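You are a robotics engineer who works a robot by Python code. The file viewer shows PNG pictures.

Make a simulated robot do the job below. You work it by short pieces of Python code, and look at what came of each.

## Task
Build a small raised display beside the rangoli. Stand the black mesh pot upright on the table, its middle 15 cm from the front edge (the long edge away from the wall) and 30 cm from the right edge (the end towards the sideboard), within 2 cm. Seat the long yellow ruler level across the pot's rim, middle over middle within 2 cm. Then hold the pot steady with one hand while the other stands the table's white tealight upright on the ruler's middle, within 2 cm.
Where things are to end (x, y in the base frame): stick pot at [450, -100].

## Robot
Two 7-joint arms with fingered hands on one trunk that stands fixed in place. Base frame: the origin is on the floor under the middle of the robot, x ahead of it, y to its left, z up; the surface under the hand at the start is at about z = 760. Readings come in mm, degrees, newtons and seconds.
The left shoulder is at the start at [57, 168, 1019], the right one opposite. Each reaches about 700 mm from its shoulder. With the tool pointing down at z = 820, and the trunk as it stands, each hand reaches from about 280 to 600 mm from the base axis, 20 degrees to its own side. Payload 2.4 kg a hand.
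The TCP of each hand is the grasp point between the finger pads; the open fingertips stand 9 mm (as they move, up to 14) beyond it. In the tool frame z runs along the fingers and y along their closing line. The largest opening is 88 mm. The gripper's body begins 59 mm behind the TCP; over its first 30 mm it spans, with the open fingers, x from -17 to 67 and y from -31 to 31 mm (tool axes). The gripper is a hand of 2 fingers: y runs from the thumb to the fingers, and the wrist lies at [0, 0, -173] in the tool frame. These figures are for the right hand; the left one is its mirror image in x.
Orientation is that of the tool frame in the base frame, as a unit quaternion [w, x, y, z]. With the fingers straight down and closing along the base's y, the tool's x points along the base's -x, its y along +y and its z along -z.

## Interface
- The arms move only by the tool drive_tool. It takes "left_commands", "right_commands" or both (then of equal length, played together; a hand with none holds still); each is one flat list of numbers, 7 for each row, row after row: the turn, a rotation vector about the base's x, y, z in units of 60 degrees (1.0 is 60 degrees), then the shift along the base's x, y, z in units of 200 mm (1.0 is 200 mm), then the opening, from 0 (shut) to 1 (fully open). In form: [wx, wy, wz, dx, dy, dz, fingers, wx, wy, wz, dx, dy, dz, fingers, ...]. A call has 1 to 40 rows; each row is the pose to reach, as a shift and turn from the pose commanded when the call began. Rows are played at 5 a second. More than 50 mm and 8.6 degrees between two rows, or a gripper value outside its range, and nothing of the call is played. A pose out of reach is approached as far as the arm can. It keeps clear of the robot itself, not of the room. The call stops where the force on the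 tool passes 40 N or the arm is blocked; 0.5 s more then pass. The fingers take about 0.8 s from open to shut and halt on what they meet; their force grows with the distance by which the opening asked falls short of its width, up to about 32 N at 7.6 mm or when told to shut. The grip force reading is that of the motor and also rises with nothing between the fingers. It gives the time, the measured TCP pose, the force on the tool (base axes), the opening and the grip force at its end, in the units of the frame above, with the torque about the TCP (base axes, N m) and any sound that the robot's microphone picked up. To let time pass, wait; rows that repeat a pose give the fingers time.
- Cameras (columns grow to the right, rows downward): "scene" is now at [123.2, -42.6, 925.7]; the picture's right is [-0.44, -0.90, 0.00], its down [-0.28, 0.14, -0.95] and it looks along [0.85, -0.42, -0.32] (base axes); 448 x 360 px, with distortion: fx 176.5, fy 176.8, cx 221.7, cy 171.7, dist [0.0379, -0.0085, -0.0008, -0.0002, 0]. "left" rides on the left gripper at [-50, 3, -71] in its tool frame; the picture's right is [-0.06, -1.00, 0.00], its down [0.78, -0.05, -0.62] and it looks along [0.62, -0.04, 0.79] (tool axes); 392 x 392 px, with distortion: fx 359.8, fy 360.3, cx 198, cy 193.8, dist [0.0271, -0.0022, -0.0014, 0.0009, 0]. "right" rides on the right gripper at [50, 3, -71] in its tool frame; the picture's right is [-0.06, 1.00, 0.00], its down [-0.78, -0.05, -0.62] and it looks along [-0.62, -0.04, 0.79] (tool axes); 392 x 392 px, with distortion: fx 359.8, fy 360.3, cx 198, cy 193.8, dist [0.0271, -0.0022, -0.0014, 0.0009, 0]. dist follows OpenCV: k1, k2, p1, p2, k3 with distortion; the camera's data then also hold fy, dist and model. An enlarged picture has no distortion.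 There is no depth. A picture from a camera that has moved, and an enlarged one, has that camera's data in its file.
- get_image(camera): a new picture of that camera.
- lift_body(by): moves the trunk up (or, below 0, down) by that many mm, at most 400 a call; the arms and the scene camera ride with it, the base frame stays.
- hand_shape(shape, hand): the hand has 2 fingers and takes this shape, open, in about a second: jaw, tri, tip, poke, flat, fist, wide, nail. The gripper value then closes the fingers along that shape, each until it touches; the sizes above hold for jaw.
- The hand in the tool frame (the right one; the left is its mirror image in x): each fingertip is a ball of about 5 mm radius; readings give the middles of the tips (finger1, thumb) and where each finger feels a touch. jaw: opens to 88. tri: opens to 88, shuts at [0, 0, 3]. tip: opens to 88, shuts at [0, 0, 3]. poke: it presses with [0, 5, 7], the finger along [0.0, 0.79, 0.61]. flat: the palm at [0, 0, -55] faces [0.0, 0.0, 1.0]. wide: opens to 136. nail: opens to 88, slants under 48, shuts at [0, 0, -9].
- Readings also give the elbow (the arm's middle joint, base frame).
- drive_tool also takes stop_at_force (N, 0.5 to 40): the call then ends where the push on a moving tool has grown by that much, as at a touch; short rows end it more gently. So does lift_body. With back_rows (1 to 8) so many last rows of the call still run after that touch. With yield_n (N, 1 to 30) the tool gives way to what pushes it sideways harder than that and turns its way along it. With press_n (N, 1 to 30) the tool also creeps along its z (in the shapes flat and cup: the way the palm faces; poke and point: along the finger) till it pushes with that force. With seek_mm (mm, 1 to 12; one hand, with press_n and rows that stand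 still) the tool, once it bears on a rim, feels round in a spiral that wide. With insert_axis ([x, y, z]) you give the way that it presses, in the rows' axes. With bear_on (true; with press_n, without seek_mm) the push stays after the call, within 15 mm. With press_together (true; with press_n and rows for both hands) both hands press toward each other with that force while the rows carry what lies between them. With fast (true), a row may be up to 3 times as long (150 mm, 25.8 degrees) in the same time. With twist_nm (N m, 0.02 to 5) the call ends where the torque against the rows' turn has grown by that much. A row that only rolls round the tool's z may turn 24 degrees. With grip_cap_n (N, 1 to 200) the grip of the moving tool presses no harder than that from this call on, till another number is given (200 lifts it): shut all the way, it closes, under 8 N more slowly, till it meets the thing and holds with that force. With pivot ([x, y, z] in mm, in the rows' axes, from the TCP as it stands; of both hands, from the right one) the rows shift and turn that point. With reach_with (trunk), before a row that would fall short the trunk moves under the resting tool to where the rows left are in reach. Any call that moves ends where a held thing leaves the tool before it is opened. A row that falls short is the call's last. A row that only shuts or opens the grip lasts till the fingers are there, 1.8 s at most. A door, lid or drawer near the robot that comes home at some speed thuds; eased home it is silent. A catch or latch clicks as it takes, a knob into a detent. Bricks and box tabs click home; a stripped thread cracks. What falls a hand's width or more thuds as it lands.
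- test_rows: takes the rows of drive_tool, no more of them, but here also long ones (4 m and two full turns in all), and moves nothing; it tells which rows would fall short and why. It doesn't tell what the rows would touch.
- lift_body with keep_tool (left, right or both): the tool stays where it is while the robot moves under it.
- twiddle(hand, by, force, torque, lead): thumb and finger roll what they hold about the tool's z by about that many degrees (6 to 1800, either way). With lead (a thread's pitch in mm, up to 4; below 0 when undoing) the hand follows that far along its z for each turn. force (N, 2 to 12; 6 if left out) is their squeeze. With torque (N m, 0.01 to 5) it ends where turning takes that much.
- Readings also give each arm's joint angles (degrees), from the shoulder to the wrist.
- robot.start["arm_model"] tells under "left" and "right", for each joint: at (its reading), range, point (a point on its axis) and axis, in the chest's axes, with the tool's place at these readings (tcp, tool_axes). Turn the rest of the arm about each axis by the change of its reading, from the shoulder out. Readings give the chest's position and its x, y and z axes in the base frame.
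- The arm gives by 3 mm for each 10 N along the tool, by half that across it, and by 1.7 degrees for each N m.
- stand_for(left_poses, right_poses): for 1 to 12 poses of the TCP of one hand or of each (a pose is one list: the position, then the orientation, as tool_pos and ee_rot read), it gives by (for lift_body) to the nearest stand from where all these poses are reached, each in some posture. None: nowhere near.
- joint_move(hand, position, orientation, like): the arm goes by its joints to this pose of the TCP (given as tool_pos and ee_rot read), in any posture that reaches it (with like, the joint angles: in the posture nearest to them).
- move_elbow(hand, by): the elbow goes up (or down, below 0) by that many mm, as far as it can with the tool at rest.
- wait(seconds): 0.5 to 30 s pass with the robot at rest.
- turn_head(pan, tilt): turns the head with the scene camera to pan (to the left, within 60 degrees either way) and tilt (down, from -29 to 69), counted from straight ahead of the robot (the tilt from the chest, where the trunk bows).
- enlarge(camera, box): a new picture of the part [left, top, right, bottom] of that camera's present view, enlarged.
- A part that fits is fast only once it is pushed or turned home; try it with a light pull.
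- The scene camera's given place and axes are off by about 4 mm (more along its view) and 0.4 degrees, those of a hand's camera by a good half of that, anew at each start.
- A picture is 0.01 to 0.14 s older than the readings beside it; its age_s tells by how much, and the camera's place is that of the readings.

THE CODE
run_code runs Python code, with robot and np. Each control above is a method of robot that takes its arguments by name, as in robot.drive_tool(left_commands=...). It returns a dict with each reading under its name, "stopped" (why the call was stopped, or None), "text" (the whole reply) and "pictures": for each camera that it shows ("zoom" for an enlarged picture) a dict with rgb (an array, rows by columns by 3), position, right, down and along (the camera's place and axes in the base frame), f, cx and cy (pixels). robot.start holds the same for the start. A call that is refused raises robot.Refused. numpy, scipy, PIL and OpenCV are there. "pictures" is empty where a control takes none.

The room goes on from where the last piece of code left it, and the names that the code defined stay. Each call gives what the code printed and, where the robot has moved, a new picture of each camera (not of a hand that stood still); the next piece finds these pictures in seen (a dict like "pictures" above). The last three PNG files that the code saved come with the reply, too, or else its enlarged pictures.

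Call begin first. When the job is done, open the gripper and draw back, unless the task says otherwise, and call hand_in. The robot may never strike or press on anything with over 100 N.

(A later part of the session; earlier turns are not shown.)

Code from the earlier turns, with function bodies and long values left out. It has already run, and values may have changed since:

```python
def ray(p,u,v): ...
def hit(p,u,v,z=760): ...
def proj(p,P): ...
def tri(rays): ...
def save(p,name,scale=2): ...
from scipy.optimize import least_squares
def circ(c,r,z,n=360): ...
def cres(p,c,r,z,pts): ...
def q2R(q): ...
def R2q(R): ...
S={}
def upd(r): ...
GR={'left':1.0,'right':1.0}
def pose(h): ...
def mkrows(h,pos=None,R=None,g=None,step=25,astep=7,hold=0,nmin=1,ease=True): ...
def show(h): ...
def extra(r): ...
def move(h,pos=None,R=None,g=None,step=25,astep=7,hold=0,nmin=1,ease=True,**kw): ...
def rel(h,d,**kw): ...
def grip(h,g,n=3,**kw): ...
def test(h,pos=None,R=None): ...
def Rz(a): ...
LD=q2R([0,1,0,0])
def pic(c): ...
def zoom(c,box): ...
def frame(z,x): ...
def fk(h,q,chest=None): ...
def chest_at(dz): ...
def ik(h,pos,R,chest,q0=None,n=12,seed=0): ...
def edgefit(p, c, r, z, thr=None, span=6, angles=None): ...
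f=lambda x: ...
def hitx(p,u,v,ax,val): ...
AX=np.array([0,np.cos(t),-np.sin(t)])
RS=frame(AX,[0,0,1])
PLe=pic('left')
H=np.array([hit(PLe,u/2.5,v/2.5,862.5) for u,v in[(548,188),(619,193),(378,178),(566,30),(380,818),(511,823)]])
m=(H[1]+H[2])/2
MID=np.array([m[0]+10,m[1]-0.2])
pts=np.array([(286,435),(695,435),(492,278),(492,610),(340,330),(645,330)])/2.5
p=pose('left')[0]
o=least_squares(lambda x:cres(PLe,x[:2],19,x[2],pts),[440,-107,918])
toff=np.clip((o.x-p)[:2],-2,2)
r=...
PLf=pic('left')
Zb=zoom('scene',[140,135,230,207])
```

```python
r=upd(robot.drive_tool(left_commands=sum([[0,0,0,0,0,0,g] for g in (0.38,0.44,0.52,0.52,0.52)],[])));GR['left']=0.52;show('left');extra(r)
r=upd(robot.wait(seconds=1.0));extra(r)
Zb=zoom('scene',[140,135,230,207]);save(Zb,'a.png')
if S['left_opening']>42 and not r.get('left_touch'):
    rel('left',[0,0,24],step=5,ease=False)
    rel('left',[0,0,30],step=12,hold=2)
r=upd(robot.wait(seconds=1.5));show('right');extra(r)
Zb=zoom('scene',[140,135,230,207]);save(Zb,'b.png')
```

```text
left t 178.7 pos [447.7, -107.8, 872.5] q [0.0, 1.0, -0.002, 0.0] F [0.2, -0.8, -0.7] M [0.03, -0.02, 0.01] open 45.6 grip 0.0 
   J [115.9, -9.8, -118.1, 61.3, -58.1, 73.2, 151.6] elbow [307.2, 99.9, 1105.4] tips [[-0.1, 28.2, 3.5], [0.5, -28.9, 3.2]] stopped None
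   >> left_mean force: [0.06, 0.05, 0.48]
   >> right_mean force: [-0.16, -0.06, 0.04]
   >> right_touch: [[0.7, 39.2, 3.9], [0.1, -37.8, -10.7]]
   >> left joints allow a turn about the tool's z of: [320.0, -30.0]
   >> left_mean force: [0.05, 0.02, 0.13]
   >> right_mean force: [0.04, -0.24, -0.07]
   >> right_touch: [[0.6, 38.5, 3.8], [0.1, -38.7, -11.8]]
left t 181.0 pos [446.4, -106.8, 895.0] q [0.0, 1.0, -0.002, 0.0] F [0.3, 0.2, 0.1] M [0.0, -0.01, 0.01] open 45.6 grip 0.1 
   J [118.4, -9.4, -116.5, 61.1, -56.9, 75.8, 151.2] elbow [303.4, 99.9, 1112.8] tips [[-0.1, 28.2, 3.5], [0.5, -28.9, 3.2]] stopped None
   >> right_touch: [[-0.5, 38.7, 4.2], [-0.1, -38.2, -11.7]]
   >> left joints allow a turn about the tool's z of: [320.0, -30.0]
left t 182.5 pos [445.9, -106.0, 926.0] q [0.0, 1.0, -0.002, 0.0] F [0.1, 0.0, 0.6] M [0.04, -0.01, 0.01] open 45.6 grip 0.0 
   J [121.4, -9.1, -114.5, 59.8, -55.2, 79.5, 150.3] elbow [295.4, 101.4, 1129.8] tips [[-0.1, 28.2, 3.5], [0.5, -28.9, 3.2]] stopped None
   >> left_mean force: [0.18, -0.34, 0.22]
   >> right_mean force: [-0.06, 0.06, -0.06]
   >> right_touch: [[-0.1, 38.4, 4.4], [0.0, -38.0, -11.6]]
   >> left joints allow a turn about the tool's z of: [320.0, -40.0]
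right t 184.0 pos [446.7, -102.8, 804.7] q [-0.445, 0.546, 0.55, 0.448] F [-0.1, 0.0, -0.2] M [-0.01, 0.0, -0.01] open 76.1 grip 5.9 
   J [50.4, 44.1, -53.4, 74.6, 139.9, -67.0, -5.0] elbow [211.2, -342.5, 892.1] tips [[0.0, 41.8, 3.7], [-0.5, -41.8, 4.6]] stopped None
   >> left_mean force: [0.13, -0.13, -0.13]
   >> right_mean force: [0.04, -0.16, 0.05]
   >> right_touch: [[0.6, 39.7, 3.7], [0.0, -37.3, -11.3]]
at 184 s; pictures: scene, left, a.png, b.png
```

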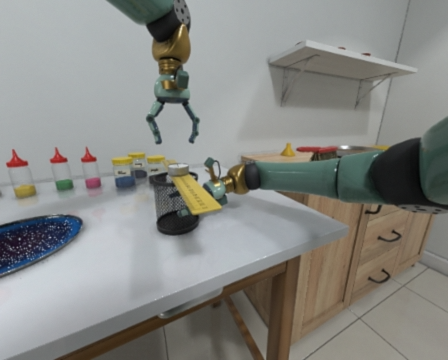

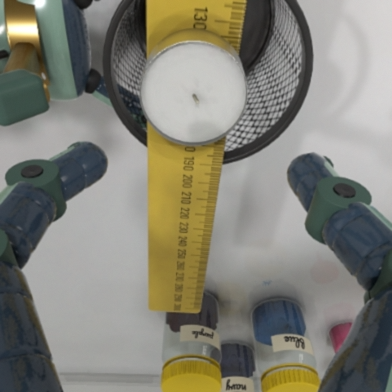

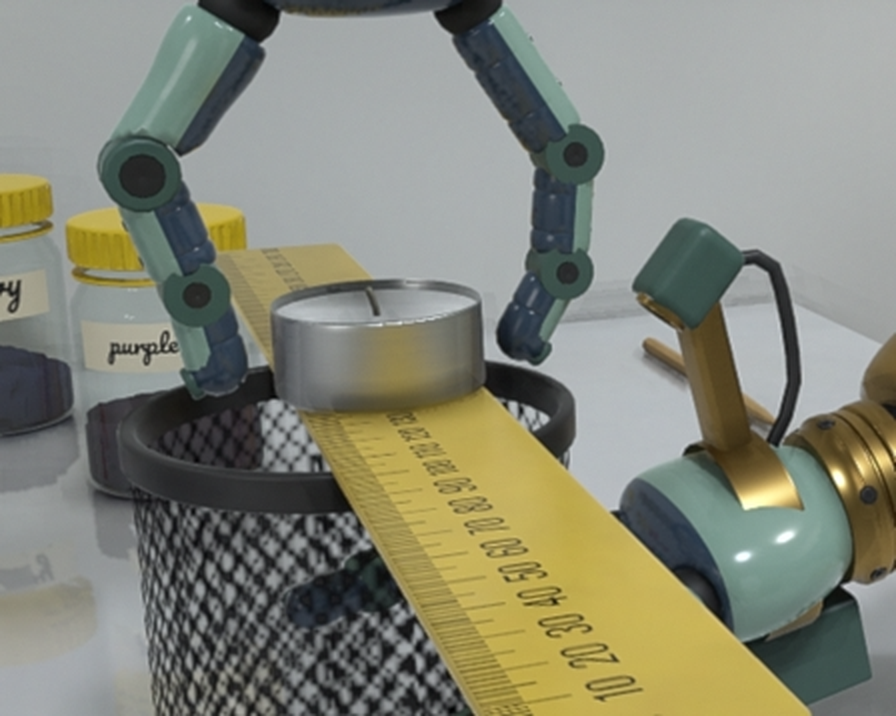

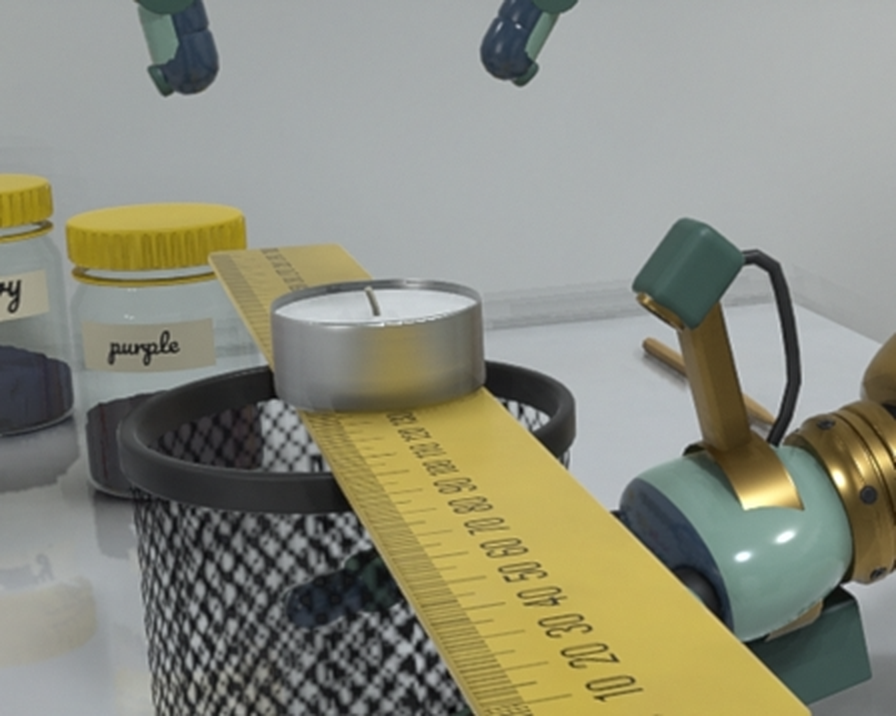

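```python
r=upd(robot.drive_tool(right_commands=sum([[0,0,0,0,0,0,g] for g in (0.58,0.62,0.66,0.72,0.8,0.86,0.86)],[])));GR['right']=0.86;show('right');extra(r)
grip('right',0.86,n=2,grip_cap_n=200)
if S['right_opening']>100:
    rel('right',-50*AX,step=8,stop_at_force=4)
    if not S['stopped']: rel('right',-55*AX,step=15,hold=1)
Zb=zoom('scene',[120,120,270,240]);save(Zb,'b.png')
```

```text
right t 187.4 pos [446.7, -102.8, 804.7] q [-0.445, 0.546, 0.55, 0.448] F [-0.9, -0.4, -0.9] M [0.02, 0.02, -0.02] open 116.9 grip 0.0 
   J [50.4, 44.1, -53.4, 74.6, 139.9, -67.0, -4.9] elbow [211.2, -342.5, 892.1] tips [[0.3, 64.5, -6.0], [-0.1, -64.2, -6.1]] stopped None
   >> left_mean force: [0.12, 0.11, -0.02]
   >> right_mean force: [-0.05, 0.06, -0.05]
   >> right joints allow a turn about the tool's z of: [190.0, -180.0]
right t 187.9 pos [446.7, -102.9, 804.7] q [-0.445, 0.546, 0.55, 0.448] F [0.2, -0.3, -0.1] M [0.0, 0.02, -0.02] open 116.9 grip 0.0 
   J [50.4, 44.1, -53.4, 74.6, 139.9, -67.0, -4.9] elbow [211.2, -342.5, 892.1] tips [[0.3, 64.5, -6.0], [-0.1, -64.2, -6.1]] stopped None
   >> left_mean force: [-0.07, 0.2, 0.07]
   >> right_mean force: [0.06, 0.07, 0.05]
   >> right joints allow a turn about the tool's z of: [190.0, -180.0]
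right t 190.6 pos [446.4, -151.0, 813.8] q [-0.445, 0.546, 0.55, 0.448] F [-0.9, -0.4, 0.3] M [0.04, 0.01, 0.02] open 116.9 grip 0.0 
   J [51.5, 48.6, -52.5, 70.5, 143.4, -74.2, -7.5] elbow [200.7, -353.1, 906.2] tips [[0.3, 64.5, -6.0], [-0.1, -64.2, -6.1]] stopped None
   >> right joints allow a turn about the tool's z of: [190.0, -180.0]
right t 192.1 pos [446.3, -205.1, 826.8] q [-0.445, 0.546, 0.55, 0.448] F [0.7, 0.1, -0.3] M [0.01, 0.0, 0.0] open 116.9 grip 0.1 
   J [53.1, 51.2, -50.0, 62.7, 144.5, -84.2, -9.4] elbow [198.2, -364.6, 916.2] tips [[0.3, 64.5, -6.0], [-0.1, -64.2, -6.1]] stopped None
   >> right joints allow a turn about the tool's z of: [190.0, -170.0]
at 192 s; pictures: scene, right, b.png
```

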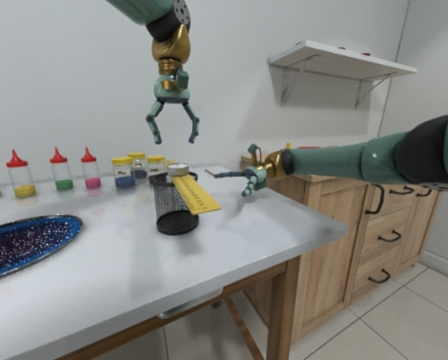

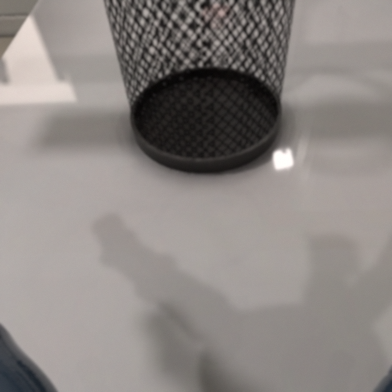

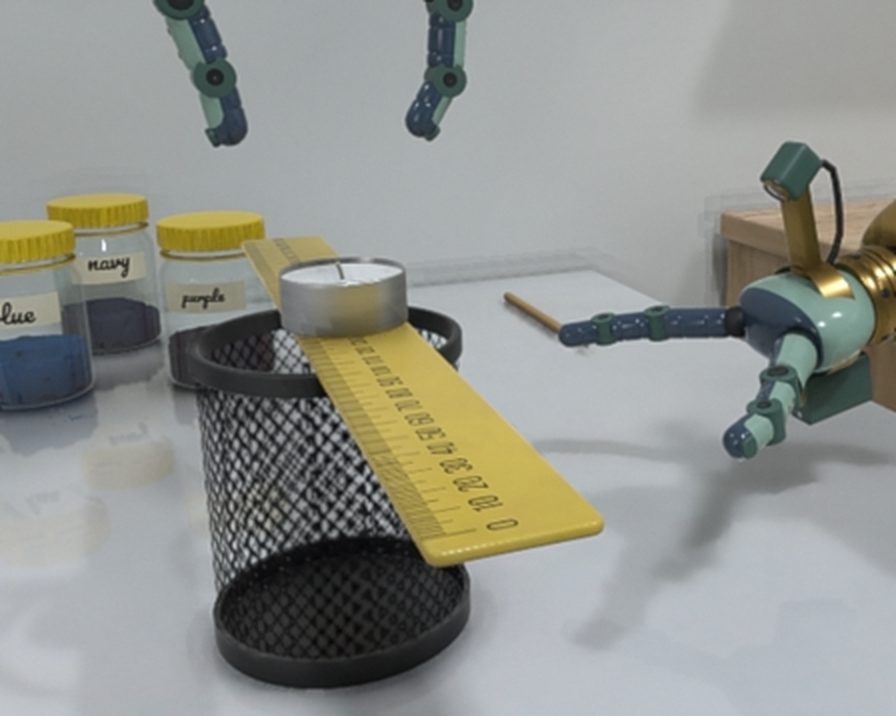

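```python
move('left',[385,-100,960],LD,g=1.0,step=15,hold=3,grip_cap_n=200)
PF1=pic('left');save(PF1,'a.png',2.5)
move('left',[400,130,1010],LD,step=25)
move('right',[440,-235,925],RS,step=15,hold=3)
PF2=pic('right');save(PF2,'b.png',2.5)
upd(robot.turn_head(pan=-8,tilt=14))
upd(robot.wait(seconds=3))
PF3=pic('scene');save(PF3,'c.png',2)
```

```text
left t 194.1 pos [384.5, -99.0, 961.3] q [0.0, 1.0, -0.002, 0.0] F [0.2, 0.2, 0.2] M [-0.02, 0.03, -0.02] open 86.9 grip 0.1 
   J [131.0, -2.3, -110.7, 80.5, -52.7, 77.0, 162.0] elbow [284.2, 129.7, 1173.8] tips [[0.4, 49.5, 3.6], [0.5, -50.2, 2.7]] stopped None
   >> left_mean force: [0.13, -0.01, 0.0]
   >> right_mean force: [0.18, 0.14, 0.38]
   >> left joints allow a turn about the tool's z of: [340.0, -40.0]
left t 197.1 pos [401.0, 132.0, 1007.6] q [0.0, 1.0, 0.003, -0.001] F [0.6, -0.9, 0.7] M [-0.04, 0.0, 0.0] open 86.9 grip 0.0 
   J [140.7, 38.4, -117.3, 100.6, -57.8, 86.6, 143.4] elbow [228.5, 317.9, 1183.3] tips [[0.4, 49.5, 3.6], [0.5, -50.2, 2.7]] stopped None
   >> left joints allow a turn about the tool's z of: [320.0, -40.0]
right t 199.5 pos [438.9, -235.6, 924.3] q [-0.448, 0.55, 0.548, 0.444] F [0.0, -0.3, 0.4] M [-0.04, -0.01, 0.02] open 116.9 grip 0.1 
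   J [61.2, 60.8, -48.4, 70.7, 149.1, -87.5, 3.1] elbow [186.9, -392.1, 957.4] tips [[0.3, 64.5, -6.0], [-0.1, -64.2, -6.1]] stopped None
   >> left_mean force: [0.0, 0.17, -0.18]
   >> right_mean force: [0.01, -0.11, -0.22]
   >> right joints allow a turn about the tool's z of: [170.0, -190.0]
at 204 s; pictures: scene, right, left, a.png, b.png, c.png
```

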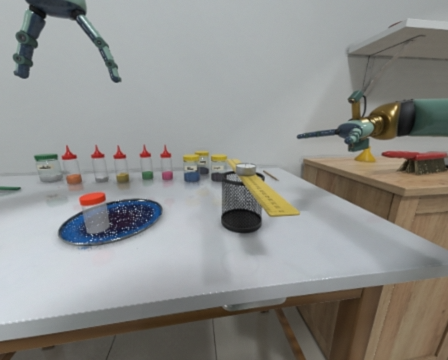

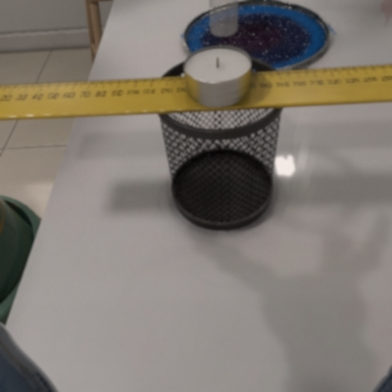

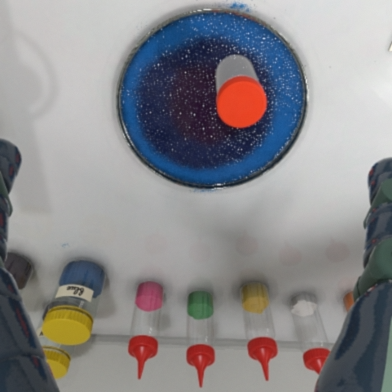

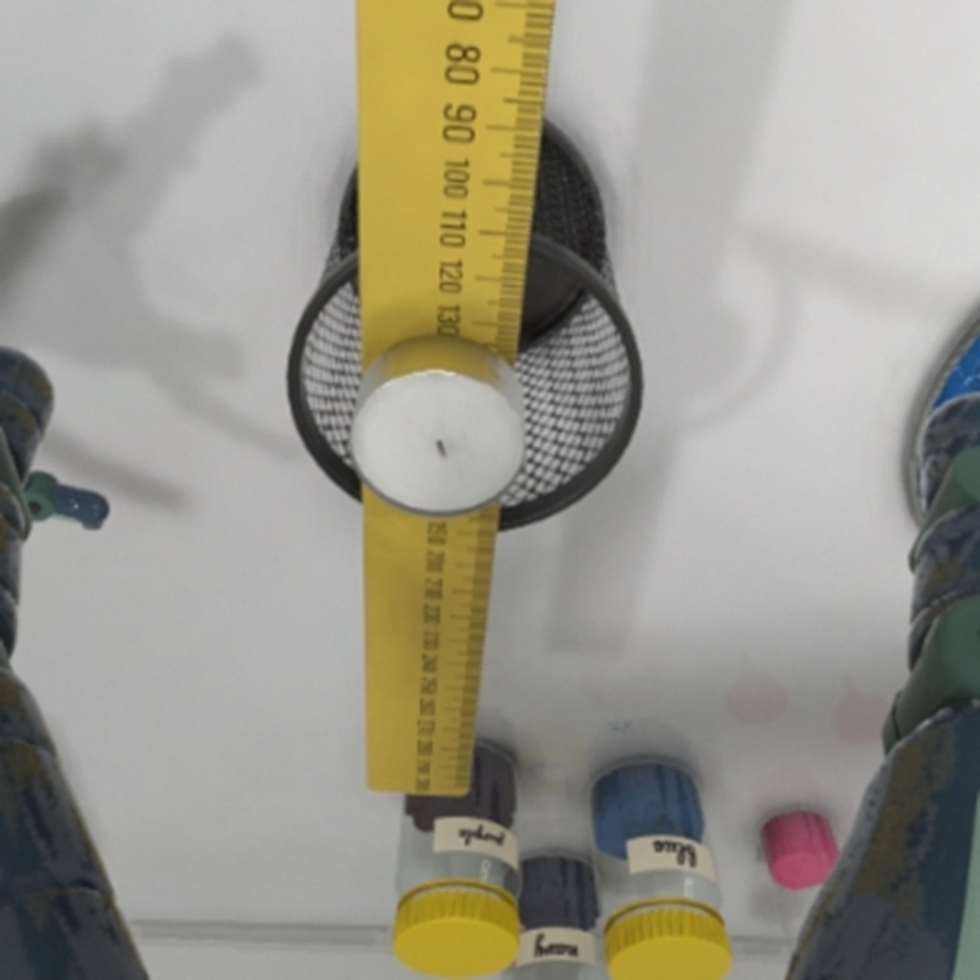

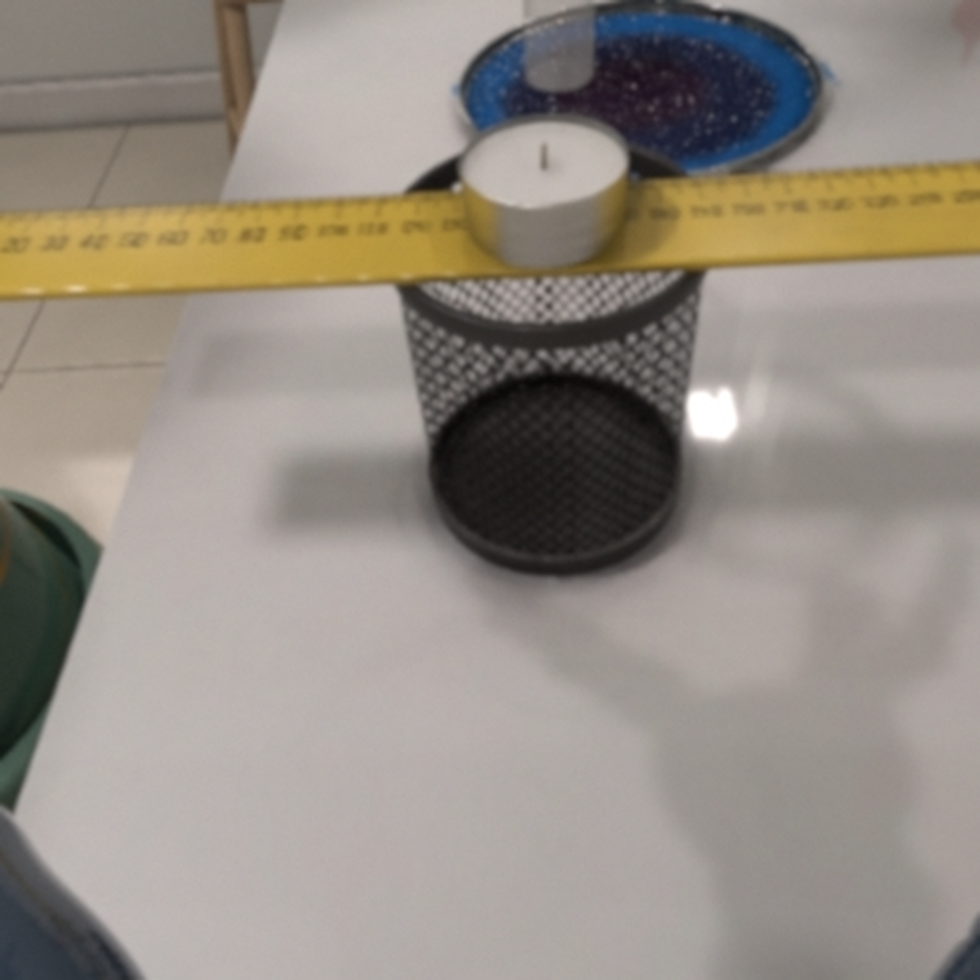

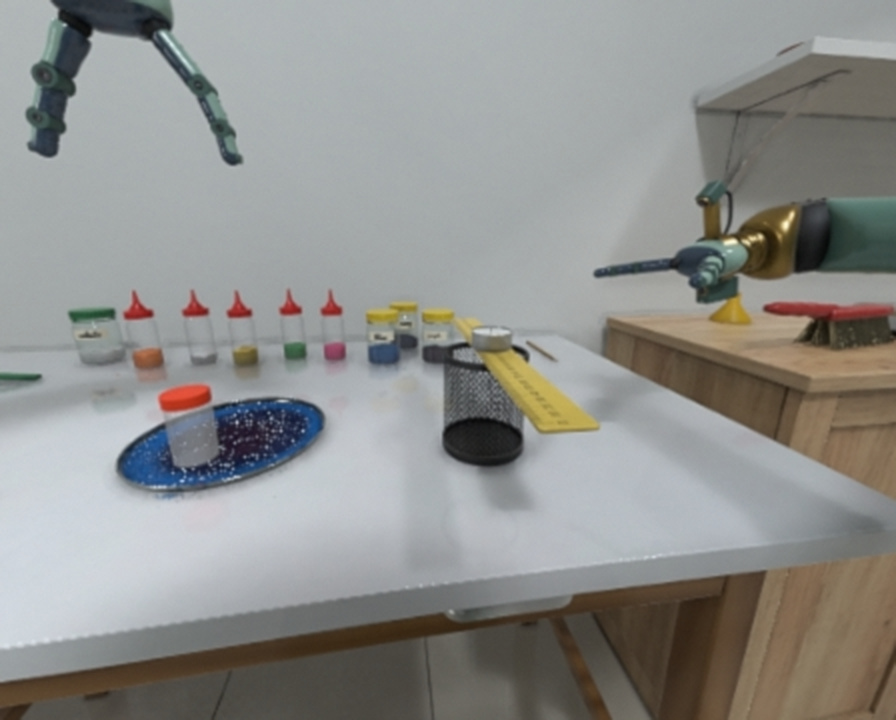

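```python
e=edgefit(PF1,(446,-101.5),41,859,angles=list(range(45,121,8))+list(range(-120,-52,8)),span=5)
o=least_squares(lambda x:cres(PF1,x[:2],x[2],859,e),[446,-101,41],loss='soft_l1');print('pot rim',o.x)
o2=least_squares(lambda x:cres(PF2,x[:2],x[2],766,np.array([(429,472),(683,458),(555,372),(556,560)])/2.5),[446,-101,41]);print('pot base',o2.x)
H=np.array([hit(PF1,u/2.5,v/2.5,861.5) for u,v in[(536,186),(358,178),(368,790),(468,795)]]);print('ruler 100 mark',(H[0]+H[1])/2,'far end',(H[2]+H[3])/2)
a=(H[0]+H[1])/2;b=(H[2]+H[3])/2;print('ruler middle',a+(b-a)/np.linalg.norm(b-a)*50)
print('tealight',tri([ray(PF1,439/2.5,441/2.5),ray(PF2,544/2.5,170/2.5)]))
print('front edge',hit(PF2,100/2.5,560/2.5),hit(PF2,235/2.5,160/2.5))
```

```text
pot rim [ 445.16 -101.33   40.3 ]
pot base [448.64 -98.96  41.5 ]
ruler 100 mark [ 394.92 -106.43  861.5 ] far end [ 597.73 -110.59  861.5 ]
ruler middle [ 444.91 -107.45  861.5 ]
tealight (array([ 447.02, -106.09,  874.54]), [np.float64(0.758266951912195), np.float64(0.7582669519122539)])
front edge [ 300.43 -127.46  760.  ] [302.42 111.34 760.  ]
at 204 s; pictures: none, as the robot has not moved
```

Request:
hand_in()

```text
Handed in.
```

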